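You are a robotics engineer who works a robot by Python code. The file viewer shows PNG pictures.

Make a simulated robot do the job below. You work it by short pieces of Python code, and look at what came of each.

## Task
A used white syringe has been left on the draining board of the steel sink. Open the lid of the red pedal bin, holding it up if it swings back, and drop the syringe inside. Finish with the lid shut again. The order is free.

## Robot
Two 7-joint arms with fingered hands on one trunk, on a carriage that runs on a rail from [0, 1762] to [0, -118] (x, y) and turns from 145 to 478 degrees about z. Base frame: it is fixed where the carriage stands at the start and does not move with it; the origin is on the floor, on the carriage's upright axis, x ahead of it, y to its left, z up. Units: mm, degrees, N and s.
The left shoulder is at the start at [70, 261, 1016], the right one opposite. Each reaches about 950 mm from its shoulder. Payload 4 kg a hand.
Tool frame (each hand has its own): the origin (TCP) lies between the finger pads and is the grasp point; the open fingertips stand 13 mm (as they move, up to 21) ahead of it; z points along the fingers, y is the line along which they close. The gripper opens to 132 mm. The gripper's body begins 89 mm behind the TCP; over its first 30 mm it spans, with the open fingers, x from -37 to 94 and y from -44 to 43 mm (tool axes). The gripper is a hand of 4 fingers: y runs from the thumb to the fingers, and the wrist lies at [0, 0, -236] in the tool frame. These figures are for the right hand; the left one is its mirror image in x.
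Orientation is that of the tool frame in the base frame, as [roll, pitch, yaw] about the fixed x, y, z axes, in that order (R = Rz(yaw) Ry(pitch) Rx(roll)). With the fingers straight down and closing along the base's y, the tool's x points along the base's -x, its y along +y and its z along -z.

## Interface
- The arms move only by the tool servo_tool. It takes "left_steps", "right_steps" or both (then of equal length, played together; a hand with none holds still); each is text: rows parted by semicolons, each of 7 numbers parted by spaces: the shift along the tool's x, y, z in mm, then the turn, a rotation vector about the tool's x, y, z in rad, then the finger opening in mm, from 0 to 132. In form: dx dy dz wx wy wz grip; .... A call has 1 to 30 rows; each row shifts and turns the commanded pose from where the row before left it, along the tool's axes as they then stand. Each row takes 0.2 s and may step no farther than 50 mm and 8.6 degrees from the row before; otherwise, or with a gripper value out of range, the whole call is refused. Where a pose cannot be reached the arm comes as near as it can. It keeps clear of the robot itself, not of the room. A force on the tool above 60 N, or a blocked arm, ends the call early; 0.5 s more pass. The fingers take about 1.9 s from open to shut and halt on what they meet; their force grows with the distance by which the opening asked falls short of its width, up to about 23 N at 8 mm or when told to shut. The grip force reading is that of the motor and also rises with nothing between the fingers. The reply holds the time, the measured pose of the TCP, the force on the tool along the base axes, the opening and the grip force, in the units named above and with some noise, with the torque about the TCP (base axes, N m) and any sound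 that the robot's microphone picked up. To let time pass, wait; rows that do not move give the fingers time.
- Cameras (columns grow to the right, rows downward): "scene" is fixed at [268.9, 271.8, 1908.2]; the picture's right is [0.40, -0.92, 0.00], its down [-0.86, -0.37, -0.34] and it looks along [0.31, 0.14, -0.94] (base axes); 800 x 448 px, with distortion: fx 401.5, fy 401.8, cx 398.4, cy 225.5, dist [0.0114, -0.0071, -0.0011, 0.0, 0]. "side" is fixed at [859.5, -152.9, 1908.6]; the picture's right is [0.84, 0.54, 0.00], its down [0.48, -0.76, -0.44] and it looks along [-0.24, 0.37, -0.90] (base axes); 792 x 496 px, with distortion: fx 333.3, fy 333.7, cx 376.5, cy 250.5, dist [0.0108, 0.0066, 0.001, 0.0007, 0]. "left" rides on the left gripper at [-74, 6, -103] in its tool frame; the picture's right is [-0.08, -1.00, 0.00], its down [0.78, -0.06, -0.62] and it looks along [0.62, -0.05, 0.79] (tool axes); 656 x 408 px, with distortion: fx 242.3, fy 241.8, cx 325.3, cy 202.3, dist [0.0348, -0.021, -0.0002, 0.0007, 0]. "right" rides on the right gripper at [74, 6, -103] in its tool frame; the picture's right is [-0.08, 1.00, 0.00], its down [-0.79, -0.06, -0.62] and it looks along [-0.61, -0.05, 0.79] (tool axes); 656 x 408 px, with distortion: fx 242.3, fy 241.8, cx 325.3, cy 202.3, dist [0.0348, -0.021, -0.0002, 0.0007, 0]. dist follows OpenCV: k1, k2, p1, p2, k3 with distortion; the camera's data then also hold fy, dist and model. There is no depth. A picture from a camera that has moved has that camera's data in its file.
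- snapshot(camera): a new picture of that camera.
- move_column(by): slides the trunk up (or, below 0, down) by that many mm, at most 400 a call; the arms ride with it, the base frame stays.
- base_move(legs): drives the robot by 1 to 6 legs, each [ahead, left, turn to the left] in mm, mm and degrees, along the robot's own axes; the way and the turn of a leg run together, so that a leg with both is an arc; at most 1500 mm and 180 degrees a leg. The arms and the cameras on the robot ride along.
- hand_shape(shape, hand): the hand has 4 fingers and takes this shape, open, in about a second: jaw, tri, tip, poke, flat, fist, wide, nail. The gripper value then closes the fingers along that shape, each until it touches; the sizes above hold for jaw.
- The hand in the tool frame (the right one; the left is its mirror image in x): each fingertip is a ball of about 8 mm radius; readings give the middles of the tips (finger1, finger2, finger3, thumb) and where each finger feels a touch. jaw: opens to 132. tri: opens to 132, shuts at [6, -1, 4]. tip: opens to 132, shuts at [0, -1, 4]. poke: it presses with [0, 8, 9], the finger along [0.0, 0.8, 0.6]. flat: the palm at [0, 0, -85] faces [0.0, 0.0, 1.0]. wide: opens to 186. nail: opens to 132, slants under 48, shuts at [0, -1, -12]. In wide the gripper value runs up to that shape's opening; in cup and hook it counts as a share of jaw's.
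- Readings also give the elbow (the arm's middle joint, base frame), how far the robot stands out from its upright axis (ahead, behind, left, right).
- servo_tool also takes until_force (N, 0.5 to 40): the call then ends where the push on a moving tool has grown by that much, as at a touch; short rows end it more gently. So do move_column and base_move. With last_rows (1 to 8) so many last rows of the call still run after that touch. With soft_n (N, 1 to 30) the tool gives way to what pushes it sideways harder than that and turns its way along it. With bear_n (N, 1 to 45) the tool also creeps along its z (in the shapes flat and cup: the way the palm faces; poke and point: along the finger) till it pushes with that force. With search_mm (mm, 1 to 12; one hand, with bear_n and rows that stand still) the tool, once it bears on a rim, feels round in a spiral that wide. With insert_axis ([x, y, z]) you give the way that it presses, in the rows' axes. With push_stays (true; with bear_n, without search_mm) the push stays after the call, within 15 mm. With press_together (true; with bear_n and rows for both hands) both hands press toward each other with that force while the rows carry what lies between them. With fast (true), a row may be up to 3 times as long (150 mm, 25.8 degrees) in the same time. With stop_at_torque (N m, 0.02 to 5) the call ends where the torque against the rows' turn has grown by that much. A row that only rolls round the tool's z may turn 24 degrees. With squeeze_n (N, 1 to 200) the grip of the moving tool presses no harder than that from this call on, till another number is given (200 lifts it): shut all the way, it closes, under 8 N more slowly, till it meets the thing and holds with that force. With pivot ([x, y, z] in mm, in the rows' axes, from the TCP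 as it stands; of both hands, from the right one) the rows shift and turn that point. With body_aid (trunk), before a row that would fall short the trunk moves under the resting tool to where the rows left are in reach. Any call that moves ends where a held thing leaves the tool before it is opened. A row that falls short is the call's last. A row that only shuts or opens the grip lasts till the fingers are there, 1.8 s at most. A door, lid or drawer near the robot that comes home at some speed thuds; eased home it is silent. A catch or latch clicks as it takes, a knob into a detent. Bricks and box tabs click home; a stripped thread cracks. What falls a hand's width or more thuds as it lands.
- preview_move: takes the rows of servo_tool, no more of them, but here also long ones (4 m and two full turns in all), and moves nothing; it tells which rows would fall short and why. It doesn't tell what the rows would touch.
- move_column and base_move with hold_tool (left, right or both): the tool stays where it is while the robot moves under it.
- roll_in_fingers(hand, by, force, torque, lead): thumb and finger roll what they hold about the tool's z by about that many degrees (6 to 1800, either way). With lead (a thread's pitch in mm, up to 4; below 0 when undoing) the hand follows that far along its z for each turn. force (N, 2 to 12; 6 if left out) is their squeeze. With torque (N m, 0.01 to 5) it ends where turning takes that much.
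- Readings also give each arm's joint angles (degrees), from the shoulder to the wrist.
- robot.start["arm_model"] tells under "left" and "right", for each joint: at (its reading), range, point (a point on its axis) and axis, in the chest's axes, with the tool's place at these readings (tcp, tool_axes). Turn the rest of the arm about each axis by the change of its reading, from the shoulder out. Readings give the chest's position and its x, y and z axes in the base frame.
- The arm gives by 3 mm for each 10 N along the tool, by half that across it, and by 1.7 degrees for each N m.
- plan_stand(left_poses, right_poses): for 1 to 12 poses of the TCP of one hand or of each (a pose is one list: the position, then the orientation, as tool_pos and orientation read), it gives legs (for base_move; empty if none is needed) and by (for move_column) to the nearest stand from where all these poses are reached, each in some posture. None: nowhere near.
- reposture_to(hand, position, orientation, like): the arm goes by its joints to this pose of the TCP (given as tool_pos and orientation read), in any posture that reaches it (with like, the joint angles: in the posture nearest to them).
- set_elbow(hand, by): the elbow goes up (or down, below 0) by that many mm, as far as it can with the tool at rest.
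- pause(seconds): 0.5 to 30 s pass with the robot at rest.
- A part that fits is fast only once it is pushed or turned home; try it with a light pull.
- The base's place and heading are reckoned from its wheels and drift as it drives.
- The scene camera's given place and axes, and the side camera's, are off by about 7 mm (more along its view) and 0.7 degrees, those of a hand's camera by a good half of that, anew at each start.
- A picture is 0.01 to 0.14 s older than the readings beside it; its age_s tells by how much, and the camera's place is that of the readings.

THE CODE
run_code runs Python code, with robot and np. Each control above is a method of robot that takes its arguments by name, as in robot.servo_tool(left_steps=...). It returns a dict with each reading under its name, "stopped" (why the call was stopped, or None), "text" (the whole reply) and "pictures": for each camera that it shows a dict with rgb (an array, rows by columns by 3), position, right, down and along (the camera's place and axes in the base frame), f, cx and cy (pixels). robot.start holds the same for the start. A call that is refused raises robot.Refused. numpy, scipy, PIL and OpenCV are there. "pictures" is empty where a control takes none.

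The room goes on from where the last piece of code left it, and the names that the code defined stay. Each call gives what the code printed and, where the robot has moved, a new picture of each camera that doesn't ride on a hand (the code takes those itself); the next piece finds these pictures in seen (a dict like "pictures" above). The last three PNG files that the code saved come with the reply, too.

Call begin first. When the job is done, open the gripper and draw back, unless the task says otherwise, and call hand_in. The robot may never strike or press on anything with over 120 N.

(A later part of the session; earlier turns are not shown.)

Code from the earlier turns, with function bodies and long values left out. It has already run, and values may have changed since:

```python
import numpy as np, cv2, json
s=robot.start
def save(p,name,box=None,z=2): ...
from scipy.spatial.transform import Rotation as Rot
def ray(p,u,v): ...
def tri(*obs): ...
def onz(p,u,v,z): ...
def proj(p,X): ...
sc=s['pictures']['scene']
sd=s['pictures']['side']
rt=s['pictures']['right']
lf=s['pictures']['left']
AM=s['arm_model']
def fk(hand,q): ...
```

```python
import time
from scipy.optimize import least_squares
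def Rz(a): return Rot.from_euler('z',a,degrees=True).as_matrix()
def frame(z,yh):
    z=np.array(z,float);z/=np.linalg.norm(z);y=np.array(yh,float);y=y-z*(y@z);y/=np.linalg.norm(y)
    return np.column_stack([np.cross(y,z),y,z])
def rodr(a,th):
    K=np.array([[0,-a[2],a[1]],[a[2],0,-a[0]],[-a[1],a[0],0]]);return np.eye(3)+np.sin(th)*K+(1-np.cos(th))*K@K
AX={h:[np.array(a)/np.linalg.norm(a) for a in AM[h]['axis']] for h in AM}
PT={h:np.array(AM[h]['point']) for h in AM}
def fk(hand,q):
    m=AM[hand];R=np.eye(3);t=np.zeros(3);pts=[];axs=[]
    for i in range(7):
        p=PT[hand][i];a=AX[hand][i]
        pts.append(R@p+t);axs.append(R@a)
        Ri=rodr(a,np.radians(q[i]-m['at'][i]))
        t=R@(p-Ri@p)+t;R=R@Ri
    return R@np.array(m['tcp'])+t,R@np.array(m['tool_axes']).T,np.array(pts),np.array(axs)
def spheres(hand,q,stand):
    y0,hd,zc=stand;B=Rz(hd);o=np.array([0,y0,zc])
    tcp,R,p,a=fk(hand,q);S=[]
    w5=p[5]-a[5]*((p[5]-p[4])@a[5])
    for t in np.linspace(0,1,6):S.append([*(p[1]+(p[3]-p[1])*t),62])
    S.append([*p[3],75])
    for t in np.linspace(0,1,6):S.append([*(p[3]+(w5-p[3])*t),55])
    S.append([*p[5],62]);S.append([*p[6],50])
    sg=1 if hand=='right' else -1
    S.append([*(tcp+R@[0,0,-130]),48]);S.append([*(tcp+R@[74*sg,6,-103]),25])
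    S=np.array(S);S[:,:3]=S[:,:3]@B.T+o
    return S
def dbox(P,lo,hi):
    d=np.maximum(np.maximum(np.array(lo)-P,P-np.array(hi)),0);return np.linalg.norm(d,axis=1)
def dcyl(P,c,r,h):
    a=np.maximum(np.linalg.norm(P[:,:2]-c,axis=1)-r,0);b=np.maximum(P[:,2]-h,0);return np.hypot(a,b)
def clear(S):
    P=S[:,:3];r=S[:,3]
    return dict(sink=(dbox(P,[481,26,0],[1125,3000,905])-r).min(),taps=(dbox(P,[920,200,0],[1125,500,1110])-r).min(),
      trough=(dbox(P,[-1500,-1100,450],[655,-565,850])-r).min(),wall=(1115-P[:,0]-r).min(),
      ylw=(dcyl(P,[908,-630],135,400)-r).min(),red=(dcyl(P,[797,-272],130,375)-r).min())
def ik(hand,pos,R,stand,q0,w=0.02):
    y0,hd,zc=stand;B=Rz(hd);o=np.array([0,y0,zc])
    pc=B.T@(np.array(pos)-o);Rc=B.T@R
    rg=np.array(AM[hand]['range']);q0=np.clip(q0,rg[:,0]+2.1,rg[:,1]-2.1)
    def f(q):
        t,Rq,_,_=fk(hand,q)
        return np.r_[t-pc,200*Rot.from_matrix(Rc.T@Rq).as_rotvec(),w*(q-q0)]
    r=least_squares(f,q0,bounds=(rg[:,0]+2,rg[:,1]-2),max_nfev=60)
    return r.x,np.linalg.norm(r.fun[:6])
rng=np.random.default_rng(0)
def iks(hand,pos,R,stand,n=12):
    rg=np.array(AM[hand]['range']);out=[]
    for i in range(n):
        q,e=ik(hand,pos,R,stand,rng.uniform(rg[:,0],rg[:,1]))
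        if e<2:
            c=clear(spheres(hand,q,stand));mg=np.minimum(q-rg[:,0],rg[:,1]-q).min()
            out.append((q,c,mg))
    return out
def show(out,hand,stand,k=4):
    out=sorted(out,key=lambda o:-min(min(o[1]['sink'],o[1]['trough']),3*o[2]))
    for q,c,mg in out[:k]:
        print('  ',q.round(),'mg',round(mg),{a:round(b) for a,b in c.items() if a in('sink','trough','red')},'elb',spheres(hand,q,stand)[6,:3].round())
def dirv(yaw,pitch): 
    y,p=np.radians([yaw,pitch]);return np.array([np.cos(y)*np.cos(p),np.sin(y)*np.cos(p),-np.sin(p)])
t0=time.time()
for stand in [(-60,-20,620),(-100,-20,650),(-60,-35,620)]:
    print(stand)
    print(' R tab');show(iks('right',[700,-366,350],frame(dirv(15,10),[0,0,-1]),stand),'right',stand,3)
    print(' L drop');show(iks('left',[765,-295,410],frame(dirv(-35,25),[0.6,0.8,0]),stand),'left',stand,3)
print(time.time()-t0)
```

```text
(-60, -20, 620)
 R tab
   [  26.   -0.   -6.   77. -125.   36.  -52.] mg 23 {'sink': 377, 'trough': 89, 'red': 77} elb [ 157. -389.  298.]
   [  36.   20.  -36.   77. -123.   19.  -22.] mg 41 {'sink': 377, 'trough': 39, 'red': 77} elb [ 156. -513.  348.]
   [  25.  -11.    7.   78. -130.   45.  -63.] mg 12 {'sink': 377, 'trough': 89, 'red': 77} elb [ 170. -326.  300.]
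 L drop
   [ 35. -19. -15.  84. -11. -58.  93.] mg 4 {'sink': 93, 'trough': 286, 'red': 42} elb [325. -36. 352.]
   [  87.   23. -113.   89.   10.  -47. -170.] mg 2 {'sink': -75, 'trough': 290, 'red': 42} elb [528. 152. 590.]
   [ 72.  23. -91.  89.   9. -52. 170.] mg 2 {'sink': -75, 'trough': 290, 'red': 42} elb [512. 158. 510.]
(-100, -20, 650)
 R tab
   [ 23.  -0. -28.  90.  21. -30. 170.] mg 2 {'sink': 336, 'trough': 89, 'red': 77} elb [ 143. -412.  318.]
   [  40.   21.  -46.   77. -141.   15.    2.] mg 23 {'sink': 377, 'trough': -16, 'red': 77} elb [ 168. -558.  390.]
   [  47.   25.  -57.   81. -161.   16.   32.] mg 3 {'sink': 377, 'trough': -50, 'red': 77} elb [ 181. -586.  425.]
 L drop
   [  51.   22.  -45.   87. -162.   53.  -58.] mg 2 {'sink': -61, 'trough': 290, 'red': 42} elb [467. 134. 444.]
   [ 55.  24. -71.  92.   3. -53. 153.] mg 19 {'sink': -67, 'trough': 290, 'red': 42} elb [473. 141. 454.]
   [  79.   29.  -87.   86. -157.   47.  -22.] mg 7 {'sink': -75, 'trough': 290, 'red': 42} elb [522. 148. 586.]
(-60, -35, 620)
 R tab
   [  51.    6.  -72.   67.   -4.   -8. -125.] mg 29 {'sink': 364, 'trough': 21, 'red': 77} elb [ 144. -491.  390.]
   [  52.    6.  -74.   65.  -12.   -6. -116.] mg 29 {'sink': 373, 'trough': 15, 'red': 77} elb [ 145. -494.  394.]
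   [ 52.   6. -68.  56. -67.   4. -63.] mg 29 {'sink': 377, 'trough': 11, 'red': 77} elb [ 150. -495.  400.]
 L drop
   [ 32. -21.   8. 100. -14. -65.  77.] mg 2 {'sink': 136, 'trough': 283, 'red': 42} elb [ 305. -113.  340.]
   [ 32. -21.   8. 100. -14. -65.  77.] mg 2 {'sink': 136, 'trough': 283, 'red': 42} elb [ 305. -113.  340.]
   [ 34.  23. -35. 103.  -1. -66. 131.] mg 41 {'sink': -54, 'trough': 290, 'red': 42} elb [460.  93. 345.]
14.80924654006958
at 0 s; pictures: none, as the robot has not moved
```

```python
def ikc(hand,pos,R,stand,q0,want=110,wq=0.01,other=None):
    y0,hd,zc=stand;B=Rz(hd);o=np.array([0,y0,zc])
    pc=B.T@(np.array(pos)-o);Rc=B.T@R
    rg=np.array(AM[hand]['range']);q0=np.clip(q0,rg[:,0]+2.1,rg[:,1]-2.1)
    def f(q):
        t,Rq,_,_=fk(hand,q);S=spheres(hand,q,stand);c=clear(S)
        mg=np.minimum(q-rg[:,0],rg[:,1]-q)
        return np.r_[t-pc,200*Rot.from_matrix(Rc.T@Rq).as_rotvec(),wq*(q-q0),0.05*max(0,want-c['sink']),0.05*max(0,want-c['trough']),0.1*np.maximum(0,20-mg)]
    r=least_squares(f,q0,bounds=(rg[:,0]+2,rg[:,1]-2),max_nfev=40)
    return r.x,np.linalg.norm(r.fun[:6])
def rep(hand,q,stand,e=0):
    S=spheres(hand,q,stand);c=clear(S);rg=np.array(AM[hand]['range'])
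    print('  ',hand,np.round(q),'e %.1f'%e,'mg',round(np.minimum(q-rg[:,0],rg[:,1]-q).min()),{a:round(b) for a,b in c.items() if a in('sink','trough','red')},'elb',S[6,:3].round(),'wr',S[13,:3].round())
C=np.array([797,-272,350.]);u=np.array([-0.72,-0.69,0]);u/=np.linalg.norm(u);H=C-135*u;Z=np.array([0,0,1.]);hx=np.cross(u,Z)
def lidR(a): return rodr(hx,np.radians(a))
for stand in [(-100,-45,620),(-100,-35,620),(-100,-45,540),(-100,-45,700)]:
    print(stand)
    q=np.array([26,0,-6,77,-125,36,-52.]);
    for a,pit in [(0,5),(35,20),(70,35)]:
        q,e=ikc('right',H+lidR(a)@u*280,frame(dirv(15,pit),[0,0,-1]),stand,q);rep('right',q,stand,e)
    for pit in (10,30):
      q,e=ikc('left',[765,-295,410],frame(dirv(-40,pit),[0.6,0.8,0]),stand,np.array([32,-10,8,100,-14,-65,77.]));rep('left',q,stand,e)
```

```text
(-100, -45, 620)
   right [ 42. -17. -49.  43. -64.  15. -96.] e 0.1 mg 6 {'sink': 384, 'trough': 92, 'red': 88} elb [ 133. -417.  372.] wr [ 465. -433.  371.]
   right [  65.  -21.  -42.   47. -129.   39.  -20.] e 0.1 mg 2 {'sink': 347, 'trough': 39, 'red': 149} elb [ 199. -451.  499.] wr [ 514. -395.  591.]
   right [100. -21. -98.  38. -65.  22. -10.] e 105.2 mg 2 {'sink': 292, 'trough': 36, 'red': 236} elb [ 215. -454.  674.] wr [ 528. -344.  694.]
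   left [ 15.  -4.  13. 118.   7. -53.  78.] e 0.0 mg 19 {'sink': 109, 'trough': 305, 'red': 11} elb [311. -69. 269.] wr [ 587. -145.  451.]
   left [ 27.  -4.  13. 116.  -0. -82.  81.] e 0.0 mg 19 {'sink': 110, 'trough': 294, 'red': 52} elb [ 362. -115.  302.] wr [ 608. -163.  528.]
(-100, -35, 620)
   right [ 36.  -6. -36.  58. -94.  17. -71.] e 0.1 mg 17 {'sink': 384, 'trough': 92, 'red': 88} elb [ 135. -439.  335.] wr [ 465. -433.  371.]
   right [  54.  -16.  -24.   65. -147.   52.  -19.] e 0.2 mg 7 {'sink': 347, 'trough': 55, 'red': 149} elb [ 222. -436.  434.] wr [ 514. -395.  591.]
   right [ 102.  -21. -102.   26.  -62.   31.   -9.] e 45.9 mg 2 {'sink': 266, 'trough': 79, 'red': 246} elb [ 272. -411.  683.] wr [ 588. -314.  719.]
   left [ 20.  -8.   3. 109.   4. -49.  79.] e 0.0 mg 15 {'sink': 104, 'trough': 305, 'red': 11} elb [306. -57. 284.] wr [ 587. -145.  451.]
   left [ 31.  -9.   4. 106.  -2. -77.  82.] e 0.0 mg 14 {'sink': 106, 'trough': 294, 'red': 52} elb [350. -98. 320.] wr [ 608. -163.  528.]
(-100, -45, 540)
   right [ 49. -12. -50.  52. -96.  17. -56.] e 0.1 mg 11 {'sink': 384, 'trough': 92, 'red': 88} elb [ 138. -462.  319.] wr [ 465. -433.  371.]
   right [  75.  -21.  -43.   46. -126.   44.  -14.] e 0.0 mg 2 {'sink': 347, 'trough': 28, 'red': 149} elb [ 210. -462.  474.] wr [ 514. -395.  591.]
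   right [ 109.  -21. -103.   38.  -49.   22.  -14.] e 111.7 mg 2 {'sink': 292, 'trough': 43, 'red': 227} elb [ 207. -447.  640.] wr [ 522. -345.  681.]
   left [ 24.  -4.  13. 122.   4. -66.  80.] e 0.0 mg 19 {'sink': 109, 'trough': 305, 'red': 11} elb [ 350. -104.  213.] wr [ 587. -145.  451.]
   left [ 37.  -3.  13. 117.  -2. -93.  81.] e 0.0 mg 20 {'sink': 117, 'trough': 294, 'red': 52} elb [ 401. -151.  262.] wr [ 608. -163.  528.]
(-100, -45, 700)
   right [  42.  -19.  -63.   34.   -8.   15. -143.] e 0.1 mg 4 {'sink': 356, 'trough': 92, 'red': 88} elb [ 140. -398.  455.] wr [ 465. -433.  371.]
   right [  59.  -21.  -44.   42. -125.   32.  -29.] e 0.1 mg 2 {'sink': 347, 'trough': 51, 'red': 149} elb [ 188. -439.  543.] wr [ 514. -395.  591.]
   right [ 91. -21. -94.  38. -78.  21.  -8.] e 102.9 mg 2 {'sink': 292, 'trough': 33, 'red': 244} elb [ 218. -457.  704.] wr [ 530. -343.  704.]
   left [ 10.  -5.  14. 111.  11. -40.  74.] e 0.0 mg 18 {'sink': 107, 'trough': 305, 'red': 11} elb [281. -49. 339.] wr [ 587. -145.  451.]
   left [ 19.  -3.  13. 111.   2. -69.  82.] e 0.0 mg 20 {'sink': 110, 'trough': 294, 'red': 52} elb [329. -79. 357.] wr [ 608. -163.  528.]
at 0 s; pictures: none, as the robot has not moved
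```

```python
for stand in [(-105,-28,620),(-105,-35,620),(-105,-28,700)]:
    print(stand,'A')
    q=np.array([26,0,-6,77,-125,36,-52.]);
    for a,pit in [(0,5),(30,15),(60,25)]:
        q,e=ikc('right',H+lidR(a)@u*280,frame(dirv(10,pit),[0,0,-1]),stand,q);rep('right',q,stand,e)
    for pit in (20,):
      q,e=ikc('left',[765,-295,410],frame(dirv(-40,pit),[0.6,0.8,0]),stand,np.array([32,-10,8,100,-14,-65,77.]));rep('left',q,stand,e)
    print(stand,'B')
    q=np.array([32,-10,8,100,-14,-65,0.]);
    for a in (0,30,60):
        q,e=ikc('left',H+lidR(a)@u*280,lidR(a)@frame(dirv(-25,10),[0,0,1]),stand,q);rep('left',q,stand,e)
    q,e=ikc('right',[750,-315,410],frame(dirv(5,25),[0,1,0]),stand,np.array([26,0,-6,77,-125,36,-52.]));rep('right',q,stand,e)
```

```text
(-105, -28, 620) A
   right [  27.   -6.  -21.   71. -124.   21.  -51.] e 0.0 mg 17 {'sink': 373, 'trough': 107, 'red': 85} elb [ 134. -416.  304.] wr [ 460. -413.  371.]
   right [  45.   -7.  -23.   81. -155.   50.   -9.] e 0.1 mg 9 {'sink': 346, 'trough': 61, 'red': 127} elb [ 214. -449.  379.] wr [ 495. -386.  551.]
   right [  71.  -19.  -24.   53. -159.   58.   -2.] e 0.0 mg 4 {'sink': 274, 'trough': 81, 'red': 224} elb [ 301. -409.  536.] wr [ 582. -313.  692.]
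   left [ 27. -10.  -4. 102.   1. -61.  83.] e 0.0 mg 13 {'sink': 102, 'trough': 301, 'red': 32} elb [325. -60. 309.] wr [ 595. -152.  491.]
(-105, -28, 620) B
   left [ 20.  -4. -33.  86. -50. -45.  56.] e 0.0 mg 19 {'sink': 111, 'trough': 160, 'red': 48} elb [300. -16. 282.] wr [ 481. -274.  391.]
   left [ 33. -11. -19. 103. -17. -69.  43.] e 0.0 mg 12 {'sink': 104, 'trough': 187, 'red': 118} elb [340. -85. 330.] wr [ 531. -226.  568.]
   left [ 53. -13.   6. 100.   4. -88.  46.] e 0.1 mg 10 {'sink': 87, 'trough': 298, 'red': 203} elb [ 420. -125.  427.] wr [ 638. -123.  686.]
   right [  52.   -7.  -38.   68. -162.   49.  103.] e 0.8 mg 2 {'sink': 299, 'trough': 38, 'red': 24} elb [ 239. -458.  415.] wr [ 537. -335.  510.]
(-105, -35, 620) A
   right [  33.   -9.  -31.   61. -113.   16.  -58.] e 0.0 mg 14 {'sink': 373, 'trough': 106, 'red': 85} elb [ 131. -423.  327.] wr [ 460. -413.  371.]
   right [  48.  -14.  -27.   72. -153.   46.  -13.] e 0.1 mg 9 {'sink': 346, 'trough': 61, 'red': 127} elb [ 200. -438.  400.] wr [ 494. -386.  551.]
   right [  88.  -21.  -57.   32. -125.   41.    5.] e 0.1 mg 2 {'sink': 274, 'trough': 66, 'red': 224} elb [ 276. -424.  625.] wr [ 582. -313.  692.]
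   left [ 25.  -7.   3. 109.   1. -64.  82.] e 0.0 mg 16 {'sink': 107, 'trough': 301, 'red': 32} elb [329. -74. 297.] wr [ 595. -152.  491.]
(-105, -35, 620) B
   left [ 15.  -4. -23.  93. -50. -44.  50.] e 0.0 mg 19 {'sink': 127, 'trough': 160, 'red': 48} elb [288. -32. 269.] wr [ 481. -274.  391.]
   left [ 30.  -7. -14. 110. -17. -72.  41.] e 0.0 mg 16 {'sink': 107, 'trough': 187, 'red': 118} elb [348. -98. 316.] wr [ 531. -226.  568.]
   left [ 51.  -6.  10. 108.   5. -93.  47.] e 0.1 mg 17 {'sink': 87, 'trough': 298, 'red': 179} elb [ 440. -136.  412.] wr [ 638. -123.  686.]
   right [  53.  -17.  -36.   58. -162.   44.   94.] e 0.3 mg 2 {'sink': 298, 'trough': 66, 'red': 24} elb [ 223. -425.  430.] wr [ 537. -334.  510.]
(-105, -28, 700) A
   right [  25.   -8.  -27.   57.  -75.   11. -101.] e 0.0 mg 15 {'sink': 373, 'trough': 109, 'red': 85} elb [ 129. -396.  379.] wr [ 460. -413.  371.]
   right [  37.   -9.  -21.   77. -153.   41.  -19.] e 0.1 mg 11 {'sink': 346, 'trough': 63, 'red': 127} elb [ 186. -423.  424.] wr [ 495. -386.  551.]
   right [  63.  -18.  -25.   55. -160.   52.   -3.] e 0.1 mg 4 {'sink': 274, 'trough': 84, 'red': 224} elb [ 286. -406.  565.] wr [ 582. -313.  692.]
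   left [ 22. -10.  -3.  97.   2. -50.  80.] e 0.0 mg 13 {'sink': 102, 'trough': 301, 'red': 32} elb [297. -45. 371.] wr [ 595. -152.  491.]
(-105, -28, 700) B
   left [ 18.  -3. -31.  74. -65. -35.  73.] e 0.0 mg 20 {'sink': 121, 'trough': 160, 'red': 48} elb [288.  -6. 354.] wr [ 481. -274.  391.]
   left [ 25.  -8. -21. 100. -19. -58.  48.] e 0.0 mg 15 {'sink': 106, 'trough': 187, 'red': 118} elb [316. -49. 380.] wr [ 531. -226.  568.]
   left [ 44. -13.   6. 102.   5. -81.  43.] e 0.0 mg 10 {'sink': 87, 'trough': 298, 'red': 221} elb [ 388. -107.  458.] wr [ 638. -123.  686.]
   right [  50.   -5.  -44.   62. -162.   38.  105.] e 1.4 mg 2 {'sink': 299, 'trough': 30, 'red': 24} elb [ 227. -460.  479.] wr [ 537. -335.  510.]
at 0 s; pictures: none, as the robot has not moved
```

```python
LAST={}
def st(r,keys=None):
    LAST.update({k:v for k,v in r.items() if k!='pictures'})
    print('t',r.get('time'),'stopped',r.get('stopped'))
    for h in ('left','right'):
        if h+'_tool_pos' in r:
            print(h,r[h+'_tool_pos'],r[h+'_orientation'],'F',r[h+'_ft_force'],'w',r[h+'_grip_width'],'gf',r[h+'_gripper_force'],'q',r[h+'_joint angles'],'elb',r[h+'_elbow'])
    print('base',r.get('robot x, y, heading'),'chest',r.get('chest position'))
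    return r
r=st(robot.move_column(by=200))
r=st(robot.base_move(legs=[[0,700,0]]))
print(r['text'])
```

```text
t 3.0 stopped None
left [645.9, 181.4, 1364.8] [180.0, 0.1, 180.0] F [0.1, 0.1, -0.8] w 131.8 gf 0.1 q [130.0, 6.1, -132.5, 21.4, -42.4, 115.1, -79.2] elb [370.9, 277.8, 1441.1]
right [609.4, -280.2, 1365.1] [-179.9, 0.0, -180.0] F [-0.3, -0.4, 0.5] w 132.2 gf 0.1 q [132.8, 26.8, -100.0, 63.9, 121.2, -115.1, -49.2] elb [328.8, -400.7, 1446.8]
base [-2.4, 2.0, -0.0] chest [-0.1, 0.1, 1215.6]
t 7.3 stopped None
left [646.6, 875.6, 1365.1] [-179.9, 0.1, 179.8] F [-0.6, 0.3, -0.1] w 131.8 gf 0.0 q [130.0, 6.1, -132.5, 21.3, -42.4, 115.2, -79.3] elb [368.2, 974.2, 1439.0]
right [607.1, 417.3, 1366.5] [-179.9, 0.0, 179.7] F [-0.2, 0.0, 0.0] w 132.2 gf 0.0 q [132.8, 26.7, -100.0, 63.8, 121.1, -115.2, -49.3] elb [325.3, 298.1, 1446.0]
base [0.7, 698.3, -0.1] chest [-0.2, 698.2, 1214.7]
time: 7.3
left_tool_pos: [646.6, 875.6, 1365.1]
left_orientation: [-179.9, 0.1, 179.8]
left_ft_force: [-0.6, 0.3, -0.1]
left_moment: [-0.01, -0.03, 0.01]
left_grip_width: 131.8
left_gripper_force: 0.0
left_shape: jaw
left_fingertips: [[-22.5, 74.1, 5.2], [-0.1, 74.7, 5.7], [22.7, 73.8, 4.5], [0.2, -76.1, 3.2]]
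left_joint angles: [130.0, 6.1, -132.5, 21.3, -42.4, 115.2, -79.3]
left_elbow: [368.2, 974.2, 1439.0]
right_tool_pos: [607.1, 417.3, 1366.5]
right_orientation: [-179.9, 0.0, 179.7]
right_ft_force: [-0.2, 0.0, 0.0]
right_moment: [0.02, 0.01, -0.01]
right_grip_width: 132.2
right_gripper_force: 0.0
right_shape: jaw
right_fingertips: [[23.3, 73.9, 4.9], [-0.1, 74.3, 5.2], [-23.4, 74.6, 5.1], [-0.4, -75.1, 3.8]]
right_joint angles: [132.8, 26.7, -100.0, 63.8, 121.1, -115.2, -49.3]
right_elbow: [325.3, 298.1, 1446.0]
trunk travel left (down, up): [-693.0, 247.0]
robot x, y, heading: [0.7, 698.3, -0.1]
stands out: [745.0, 219.0, 1275.0, 1026.0]
chest position: [-0.2, 698.2, 1214.7]
chest axes: [[1.0, -0.0045, 0.0001], [0.0045, 1.0, -0.0005], [-0.0001, 0.0005, 1.0]]
at 7 s; pictures: scene, side
```

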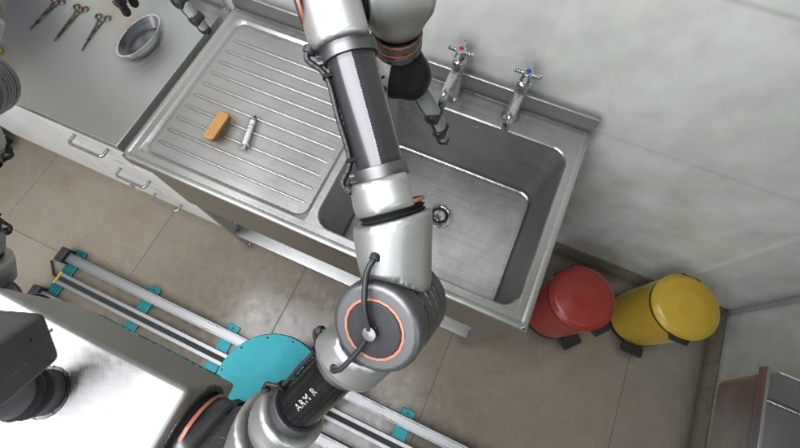

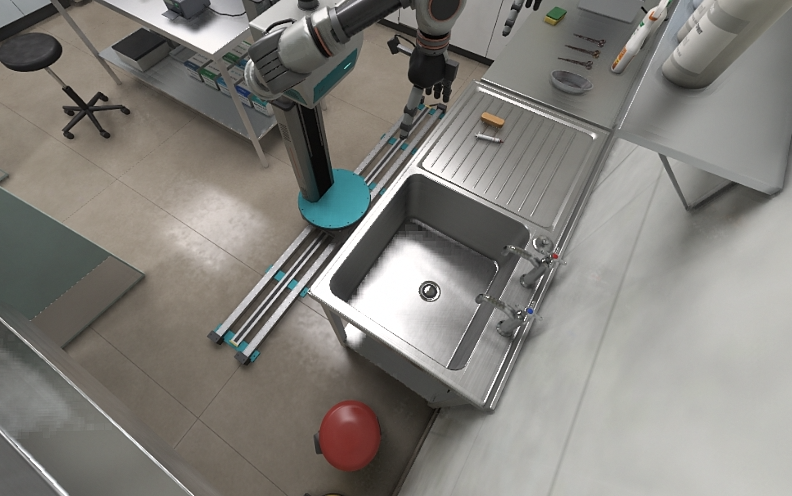

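```python
def pose(h):
    return np.array(LAST[h+'_tool_pos'],float),Rot.from_euler('xyz',LAST[h+'_orientation'],degrees=True).as_matrix()
def eul(R): return [float(x) for x in Rot.from_matrix(R).as_euler('xyz',degrees=True)]
def rows_path(p,R,path,grip):
    out=[]
    for i,(p1,R1) in enumerate(path):
        d=R.T@(np.array(p1)-p);w=Rot.from_matrix(R.T@R1).as_rotvec()
        g=grip[i] if hasattr(grip,'__len__') else grip
        out.append('%.2f %.2f %.2f %.5f %.5f %.5f %.1f'%(*d,*w,g));p=np.array(p1,float);R=R1
    return out
def line(p,R,p1,R1,step=25,ang=5,n=None):
    p1=np.array(p1,float);w=Rot.from_matrix(R.T@R1).as_rotvec()
    n=n or max(1,int(np.ceil(np.linalg.norm(p1-p)/step)),int(np.ceil(np.degrees(np.linalg.norm(w))/ang)))
    return [(p+(p1-p)*i/n,R@Rot.from_rotvec(w*i/n).as_matrix()) for i in range(1,n+1)]
GR={'left':132,'right':132}
def mv(h,p1=None,R1=None,grip=None,step=25,ang=5,pre=False,d=None,**kw):
    p,R=pose(h)
    if d is not None: p1=p+np.array(d)
    if p1 is None:p1=p
    if R1 is None:R1=R
    g=GR[h] if grip is None else grip
    rows=rows_path(p,R,line(p,R,p1,R1,step,ang),g)
    assert len(rows)<=30,len(rows)
    if pre:
        r=robot.preview_move(**{h+'_steps':';'.join(rows)});print(r['text']);return r
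    GR[h]=g
    return st(robot.servo_tool(**{h+'_steps':';'.join(rows)},**kw))
def snap(c):
    r=robot.snapshot(camera=c);return r['pictures'][c]
Rg=Rz(13)@frame([0,0,-1],[0,1,0])
mv('left',[703,933,1100],Rg,pre=True)
r=mv('left',[703,933,1100],Rg)
L1=snap('left');save(L1,'a.png')
```

```text
every row is in reach
left fingertips at the last pose, as now bent (base frame): [[708.0, 1010.0, 1095.0], [685.0, 1005.0, 1095.0], [663.0, 1000.0, 1095.0], [719.0, 859.0, 1096.0]]
t 10.3 stopped None
left [702.2, 933.1, 1099.8] [179.5, 0.0, -167.3] F [0.8, 0.5, -0.3] w 131.8 gf 0.0 q [112.8, 23.2, -122.8, 49.7, -59.5, 87.2, -57.4] elb [403.9, 1079.1, 1339.7]
right [607.7, 415.4, 1366.6] [-179.9, 0.0, 179.7] F [-1.1, -0.4, 0.7] w 132.2 gf 0.0 q [132.8, 26.9, -100.0, 64.1, 121.1, -115.0, -49.2] elb [325.3, 295.3, 1448.6]
base [0.7, 698.4, -0.1] chest [-1.1, 698.3, 1216.9]
at 10 s; pictures: scene, side, a.png
```

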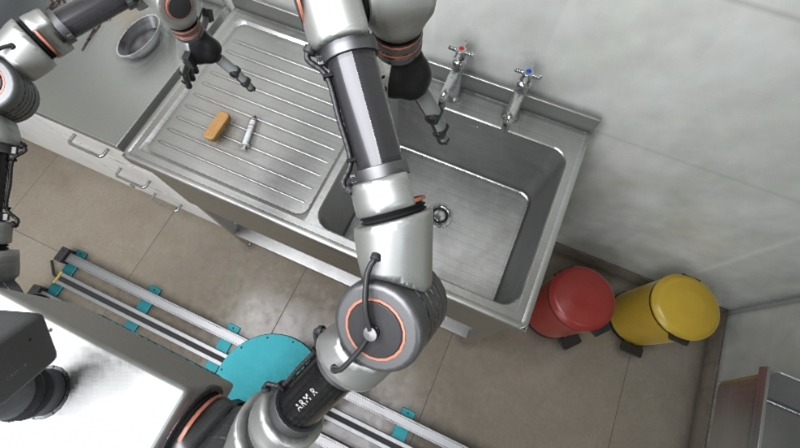

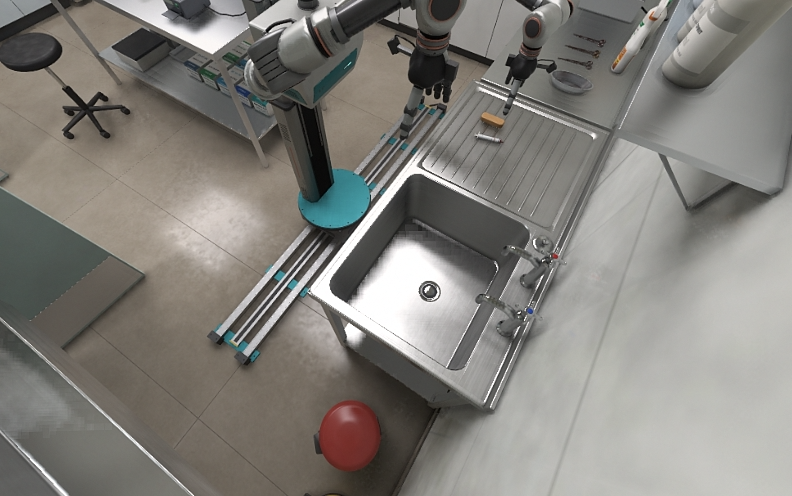

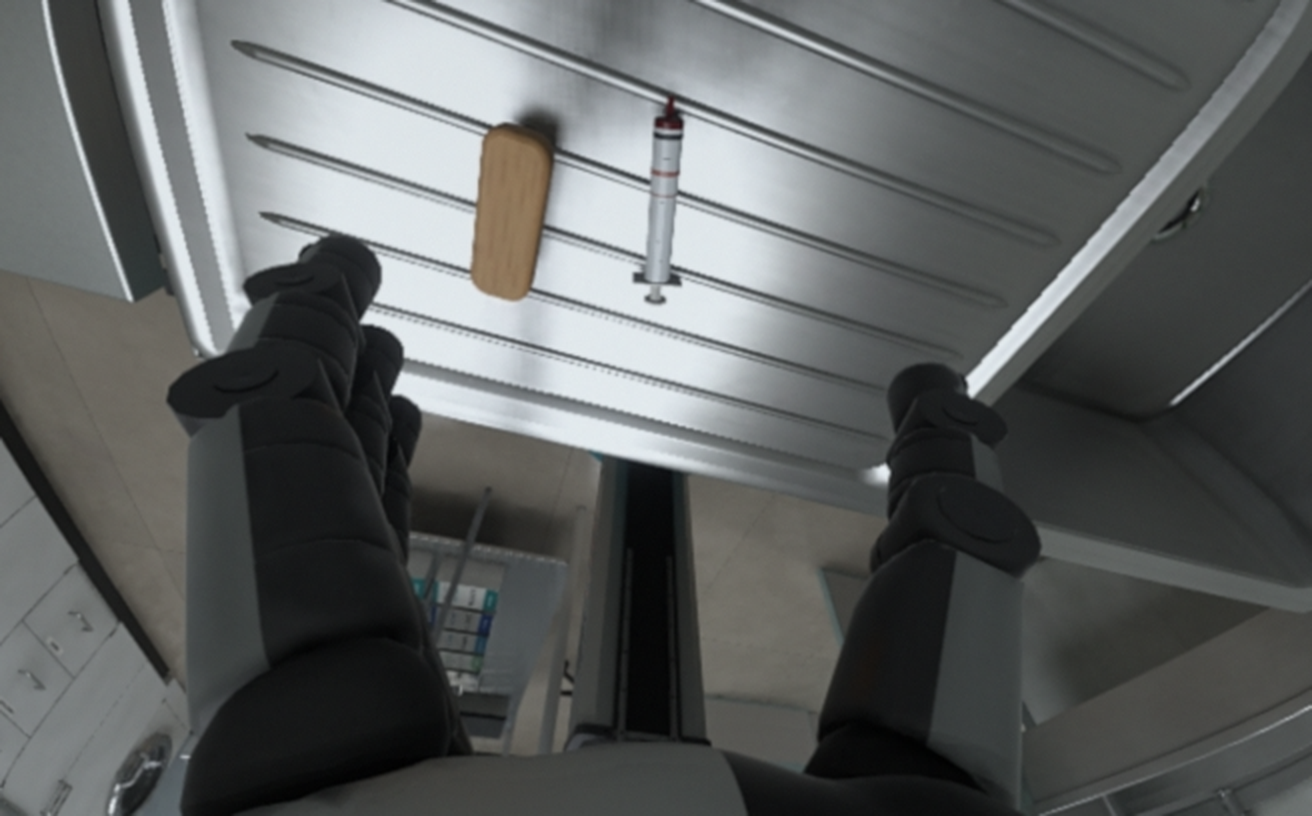

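```python
r=mv('left',[703,875,1010],Rg)
L2=snap('left')
r=mv('left',[703,975,1010],Rg)
L3=snap('left')
save(L1,'a.png',(270,30,390,170),7)
save(L2,'b.png',(180,30,380,230),5)
save(L3,'c.png',(280,30,480,230),5)
```

```text
t 11.7 stopped None
left [702.6, 874.5, 1009.1] [-179.6, 0.1, -166.7] F [-0.8, -0.6, -0.6] w 131.8 gf 0.0 q [105.0, 18.9, -122.0, 51.5, -61.4, 78.5, -50.8] elb [424.4, 1052.8, 1292.9]
right [608.2, 415.6, 1366.5] [-179.9, 0.0, 179.7] F [-0.3, 0.1, -0.1] w 132.2 gf 0.1 q [132.8, 26.9, -100.0, 64.1, 121.1, -115.0, -49.2] elb [325.3, 295.3, 1448.6]
base [0.7, 698.4, -0.1] chest [-0.7, 698.4, 1216.9]
t 13.2 stopped None
left [702.9, 973.9, 1011.4] [-180.0, 0.0, -166.8] F [0.1, 0.7, -0.2] w 131.8 gf 0.1 q [106.8, 28.3, -124.6, 53.0, -61.8, 78.9, -59.0] elb [403.3, 1112.6, 1297.5]
right [607.6, 414.5, 1366.9] [-179.9, 0.0, 179.7] F [0.3, -0.3, 0.1] w 132.2 gf 0.1 q [132.9, 26.5, -99.9, 63.3, 121.1, -115.4, -49.4] elb [325.6, 292.3, 1445.8]
base [0.7, 698.3, -0.1] chest [0.2, 697.0, 1213.9]
at 13 s; pictures: scene, side, a.png, b.png, c.png
```

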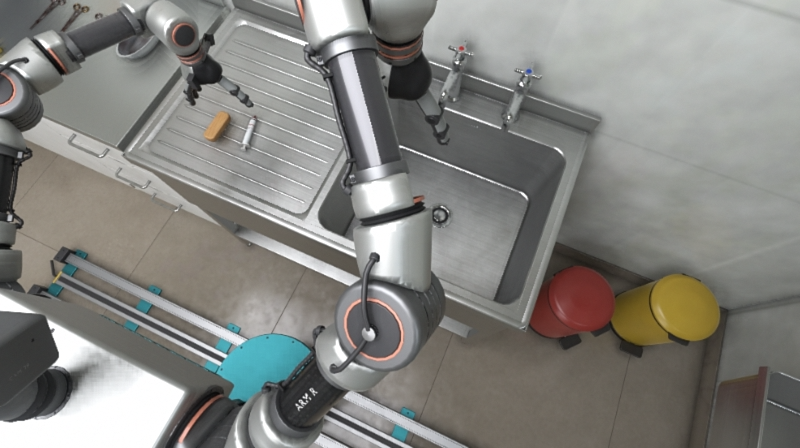

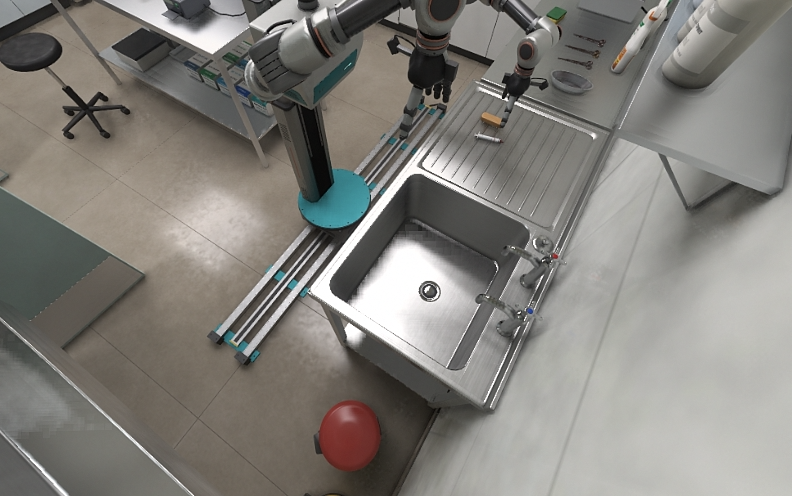

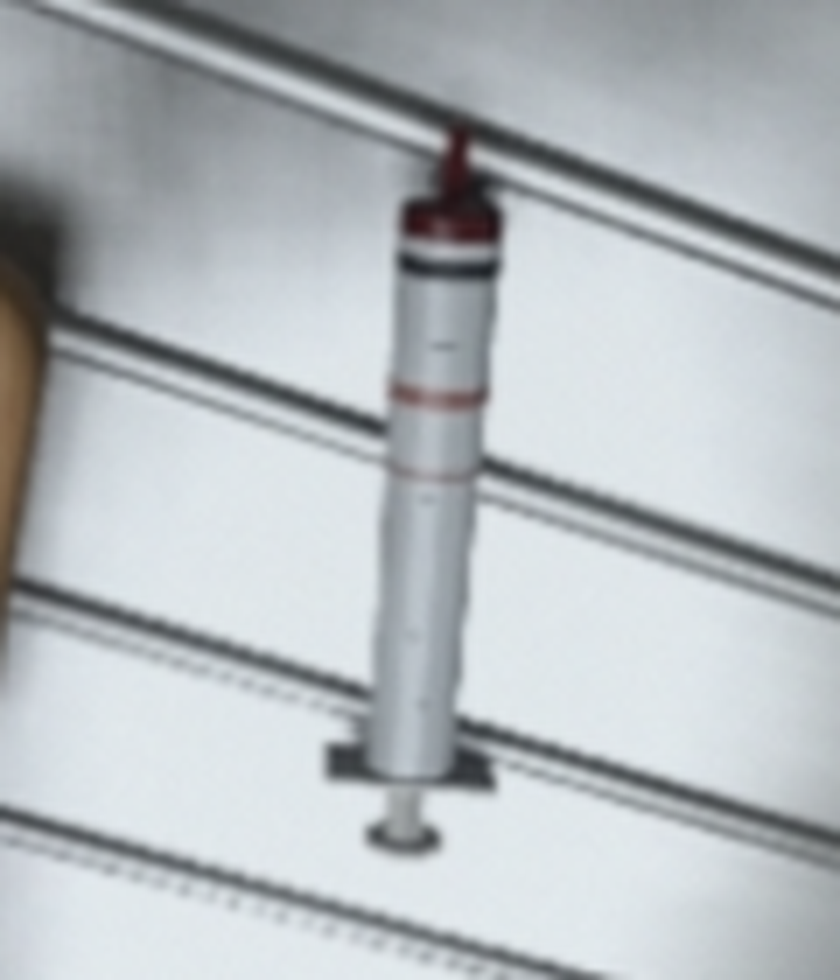

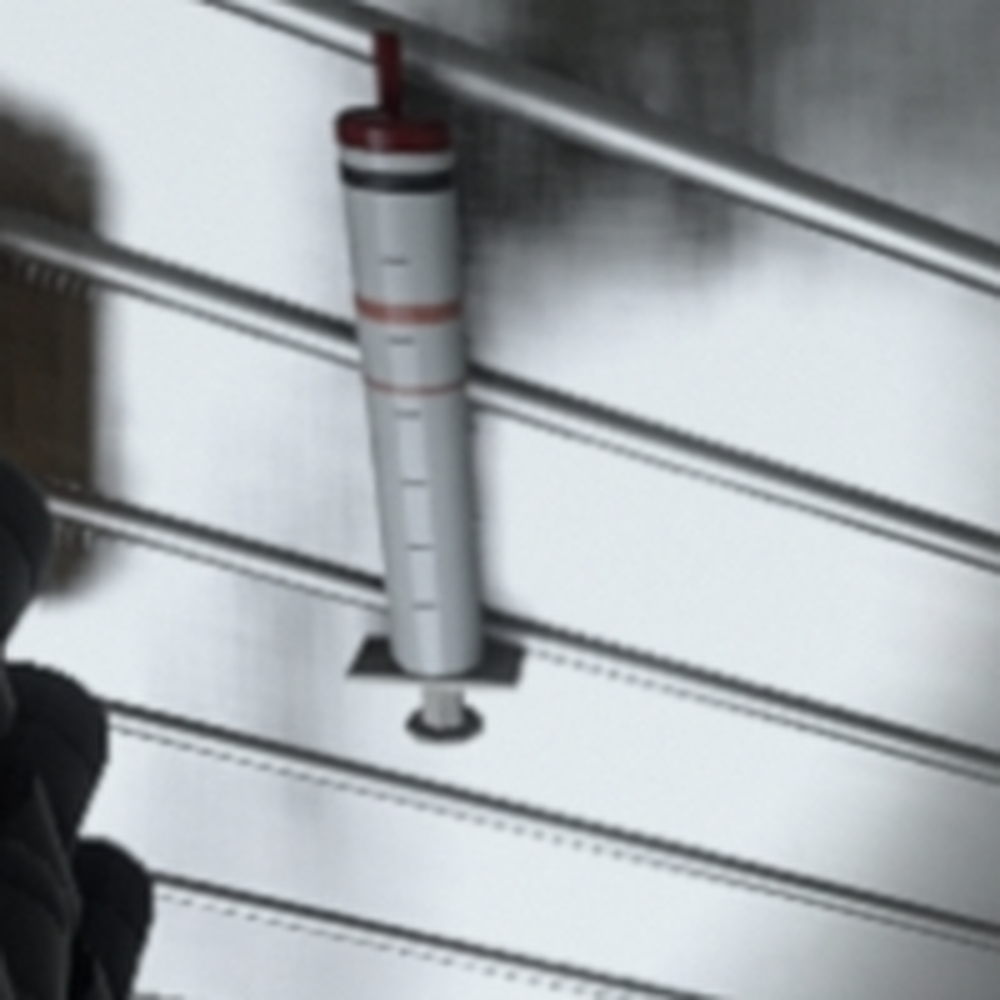

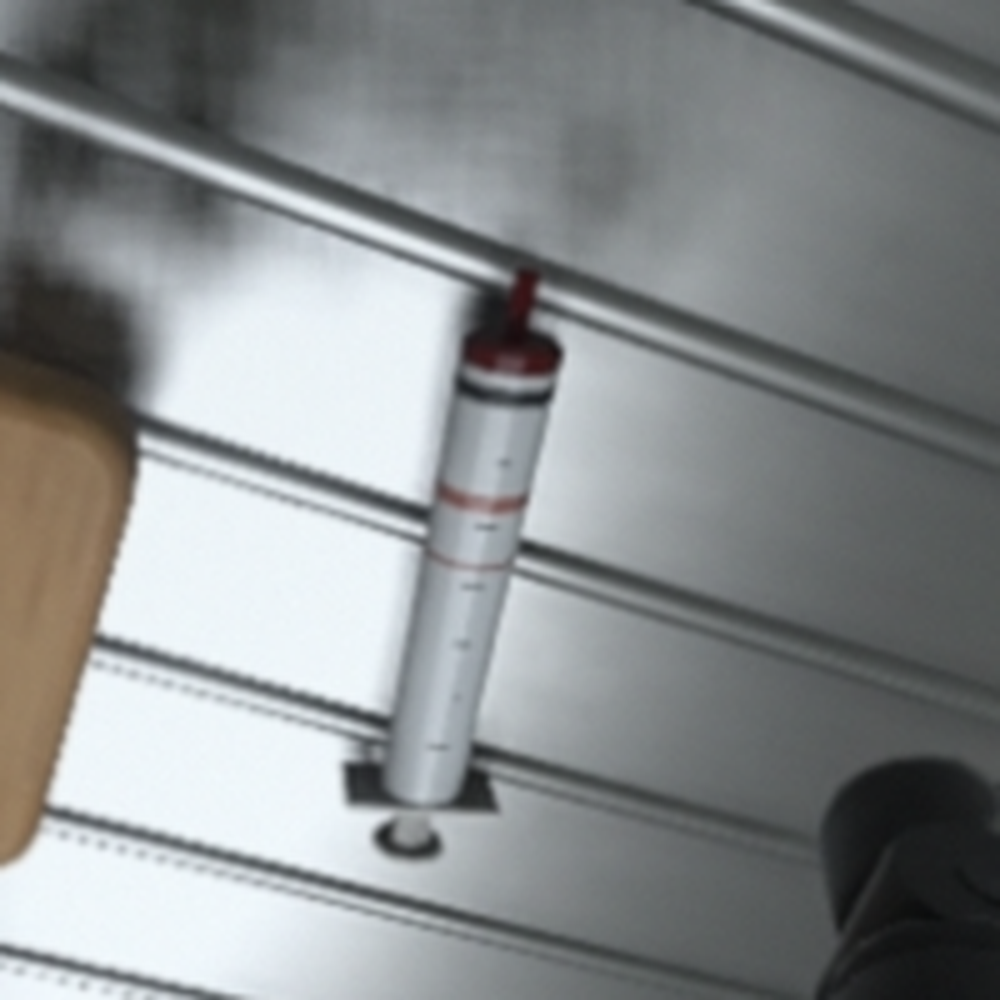

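```python
def A(u,v):return (L1,270+u/7-.5,30+v/7-.5)
def B(u,v):return (L2,180+u/5-.5,30+v/5-.5)
def Cc(u,v):return (L3,280+u/5-.5,30+v/5-.5)
print('tip',tri(A(458,127),B(387,33),Cc(527,272)))
print('plunger',tri(A(403,836),B(444,722),Cc(407,840)))
print('fl L top',tri(A(327,776),B(347,675),Cc(348,803)))
print('fl R top',tri(A(495,789),B(518,685),Cc(498,811)))
print('fl L bot',tri(A(329,743),B(365,637),Cc(343,762)))
print('band top',tri(A(438,402),B(402,314),Cc(490,504)))
print('mark',tri(A(429,497),B(407,412),Cc(472,586)))
for a in (B(339,128),B(452,135),B(392,655),B(482,660),Cc(462,352),Cc(564,357)): print(onz(*a,897))
```

```text
tip (array([746. , 938. , 901.9]), [np.float64(1.1), np.float64(0.6), np.float64(0.5)])
plunger (array([635. , 911.5, 902. ]), [np.float64(0.8), np.float64(0.8), np.float64(0.3)])
fl L top (array([645.6, 929.8, 910.4]), [np.float64(0.8), np.float64(1.0), np.float64(0.3)])
fl R top (array([651.8, 899. , 908.4]), [np.float64(0.9), np.float64(1.0), np.float64(0.3)])
fl L bot (array([645.7, 929.9, 895.4]), [np.float64(0.7), np.float64(1.0), np.float64(0.3)])
band top (array([711.4, 929.5, 909. ]), [np.float64(1.0), np.float64(0.7), np.float64(0.5)])
mark (array([697.3, 926.5, 910.6]), [np.float64(1.2), np.float64(0.9), np.float64(0.4)])
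[730.8 943.8 897. ]
[735.2 927.3 897. ]
[643.2 923.7 897. ]
[647.5 906.5 897. ]
[730.5 941.1 897. ]
[735.  924.2 897. ]
at 13 s; pictures: none, as the robot has not moved
```

```python
Rg=Rz(13.4)@frame([0,0,-1],[0,1,0])
r=mv('left',[690,924.8,985],Rg)
def grip(h,g,n=1,**kw):
    GR[h]=g
    r=robot.servo_tool(**{h+'_steps':';'.join(['0 0 0 0 0 0 %.1f'%g]*n)},**kw)
    LAST.update({k:v for k,v in r.items() if k!='pictures'})
    print(g,'->',r[h+'_grip_width'],r[h+'_gripper_force'],r[h+'_fingertips'],r['stopped']);return r
for g in (60,30,15,42): grip('left',g)
r=mv('left',[690,924.8,940],Rg)
L4=snap('left');save(L4,'a.png')
p,R=pose('left')
print(proj(L4,[p+R@np.array(t) for t in LAST['left_fingertips']])*2, proj(L4,[[746,938,902],[635,911.5,902]])*2)
```

```text
t 14.3 stopped None
left [688.7, 925.8, 984.3] [179.9, 0.0, -166.8] F [0.5, -0.5, -0.4] w 131.8 gf 0.0 q [105.3, 25.6, -124.0, 57.7, -63.1, 75.5, -52.0] elb [410.3, 1094.6, 1288.9]
right [608.2, 414.8, 1366.0] [-179.9, 0.0, 179.7] F [0.4, 0.3, -0.7] w 132.2 gf 0.1 q [132.9, 26.5, -99.9, 63.4, 121.1, -115.4, -49.4] elb [325.6, 292.3, 1445.8]
base [0.7, 698.4, -0.1] chest [0.2, 697.4, 1213.9]
60 -> 60.2 0.0 [[-22.7, 36.3, 4.8], [0.4, 37.2, 5.1], [23.0, 36.9, 4.5], [0.2, -40.4, 3.7]] None
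30 -> 29.5 0.0 [[-23.1, 23.1, 4.9], [-0.2, 23.1, 5.1], [23.3, 23.2, 5.4], [0.2, -24.2, 2.9]] None
15 -> 16.1 0.1 [[-23.9, 14.9, 4.7], [0.1, 14.0, 5.8], [23.3, 14.8, 5.2], [0.3, -15.1, 1.5]] None
42 -> 41.5 0.0 [[-23.0, 29.1, 4.5], [-0.6, 28.9, 5.0], [22.9, 29.3, 4.9], [0.4, -29.7, 3.1]] None
t 20.6 stopped None
left [691.8, 923.3, 940.4] [-179.9, -0.1, -166.7] F [-0.8, -0.4, -0.4] w 42.2 gf 0.0 q [101.1, 24.8, -124.0, 56.2, -64.2, 72.5, -52.2] elb [417.3, 1090.6, 1262.0]
right [608.1, 415.1, 1366.1] [-179.9, 0.0, 179.7] F [-0.6, 0.0, 0.0] w 132.2 gf 0.0 q [132.9, 26.5, -99.9, 63.4, 121.1, -115.4, -49.4] elb [325.6, 297.8, 1444.5]
base [0.7, 698.4, -0.1] chest [-0.2, 698.0, 1214.4]
[[541.29757797 288.2178948 ]
 [547.65197839 365.30937306]
 [550.45589705 431.02989255]
 [763.60276183 386.48577163]] [[665.35858495 115.48130671]
 [638.3147006  445.3142557 ]]
at 21 s; pictures: scene, side, a.png
```

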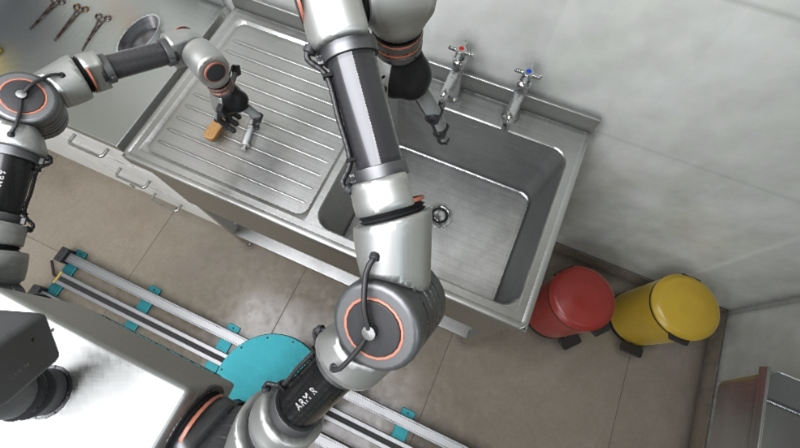

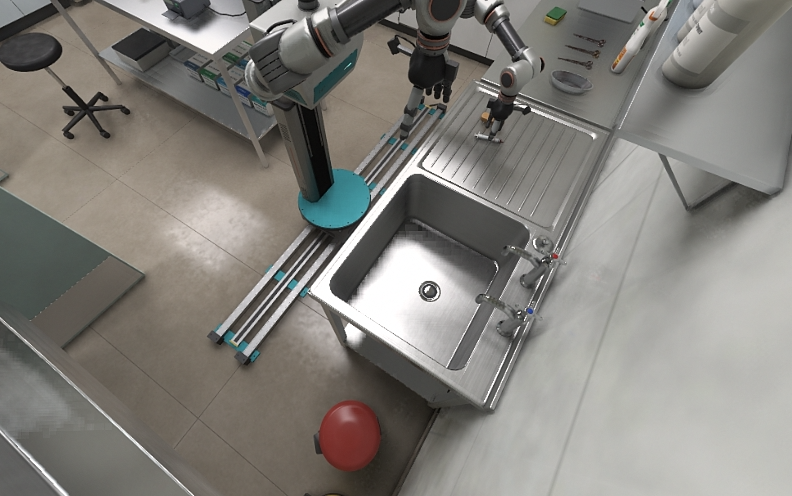

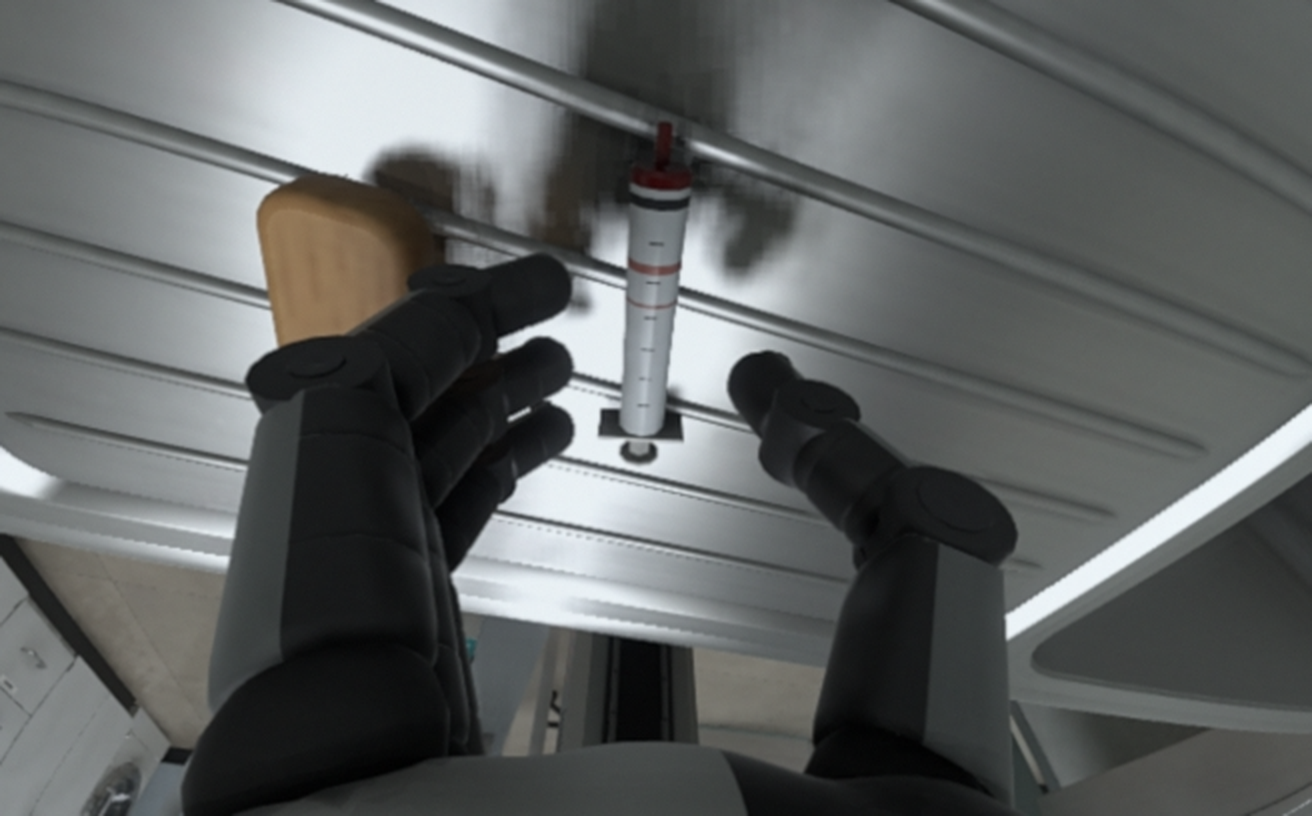

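```python
for u_,v_ in [(600,272),(700,303),(590,385),(700,412),(600,106),(740,160)]: print(onz(L4,u_/2,v_/2,892.5))
p,R=pose('left')
for u_,v_ in [(548,160),(527,290),(485,140),(473,275)]:
    X=onz(L1,u_/2,v_/2,928);print('brush',X,(R.T@(X-p)).round())
print(tri((L1,505/2,124/2),(L4,315/2,177/2)))
print(tri((L4,665/2-.5,123/2-.5),A(458,127),B(387,33),Cc(527,272)),onz(L4,665/2-.5,123/2-.5,902),onz(L4,639/2-.5,452/2-.5,902))
grip('left',33)
r=mv('left',[697,925.5,922],Rg,step=6,until_force=3)
L5=snap('left');save(L5,'a.png')
```

```text
[696.8 943.5 892.5]
[696.4 908.3 892.5]
[651.2 936.1 892.5]
[651.6 890.8 892.5]
[741.6 954.7 892.5]
[741.  913.8 892.5]
brush [703.8 991.2 928. ] [-27.  63.  12.]
brush [628.9 991.2 928. ] [46. 81. 12.]
brush [ 703.3 1022.9  928. ] [-34.  94.  12.]
brush [ 628.7 1023.2  928. ] [ 38. 112.  12.]
(array([ 710.1, 1016.1,  916.4]), [np.float64(0.9), np.float64(0.9)])
(array([745.7, 938. , 902.1]), [np.float64(1.1), np.float64(1.4), np.float64(0.5), np.float64(0.3)]) [744.6 937.9 902. ] [631.9 910.7 902. ]
33 -> 33.2 0.1 [[-23.5, 23.7, 5.3], [-0.5, 24.1, 5.1], [22.9, 24.5, 5.2], [-0.7, -25.3, 3.2]] None
t 22.7 stopped None
left [696.0, 928.1, 921.2] [-179.9, -0.1, -166.7] F [-0.3, 0.0, -0.4] w 33.2 gf 0.1 q [98.9, 24.3, -124.0, 54.0, -64.4, 71.4, -53.5] elb [419.5, 1084.1, 1252.6]
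right [608.2, 415.0, 1366.0] [-179.9, 0.0, 179.7] F [-0.5, 0.4, -0.5] w 132.2 gf 0.0 q [132.9, 26.5, -99.9, 63.4, 121.1, -115.4, -49.4] elb [325.6, 297.8, 1444.5]
base [0.7, 698.4, -0.1] chest [0.0, 698.0, 1214.3]
at 23 s; pictures: scene, side, a.png
```

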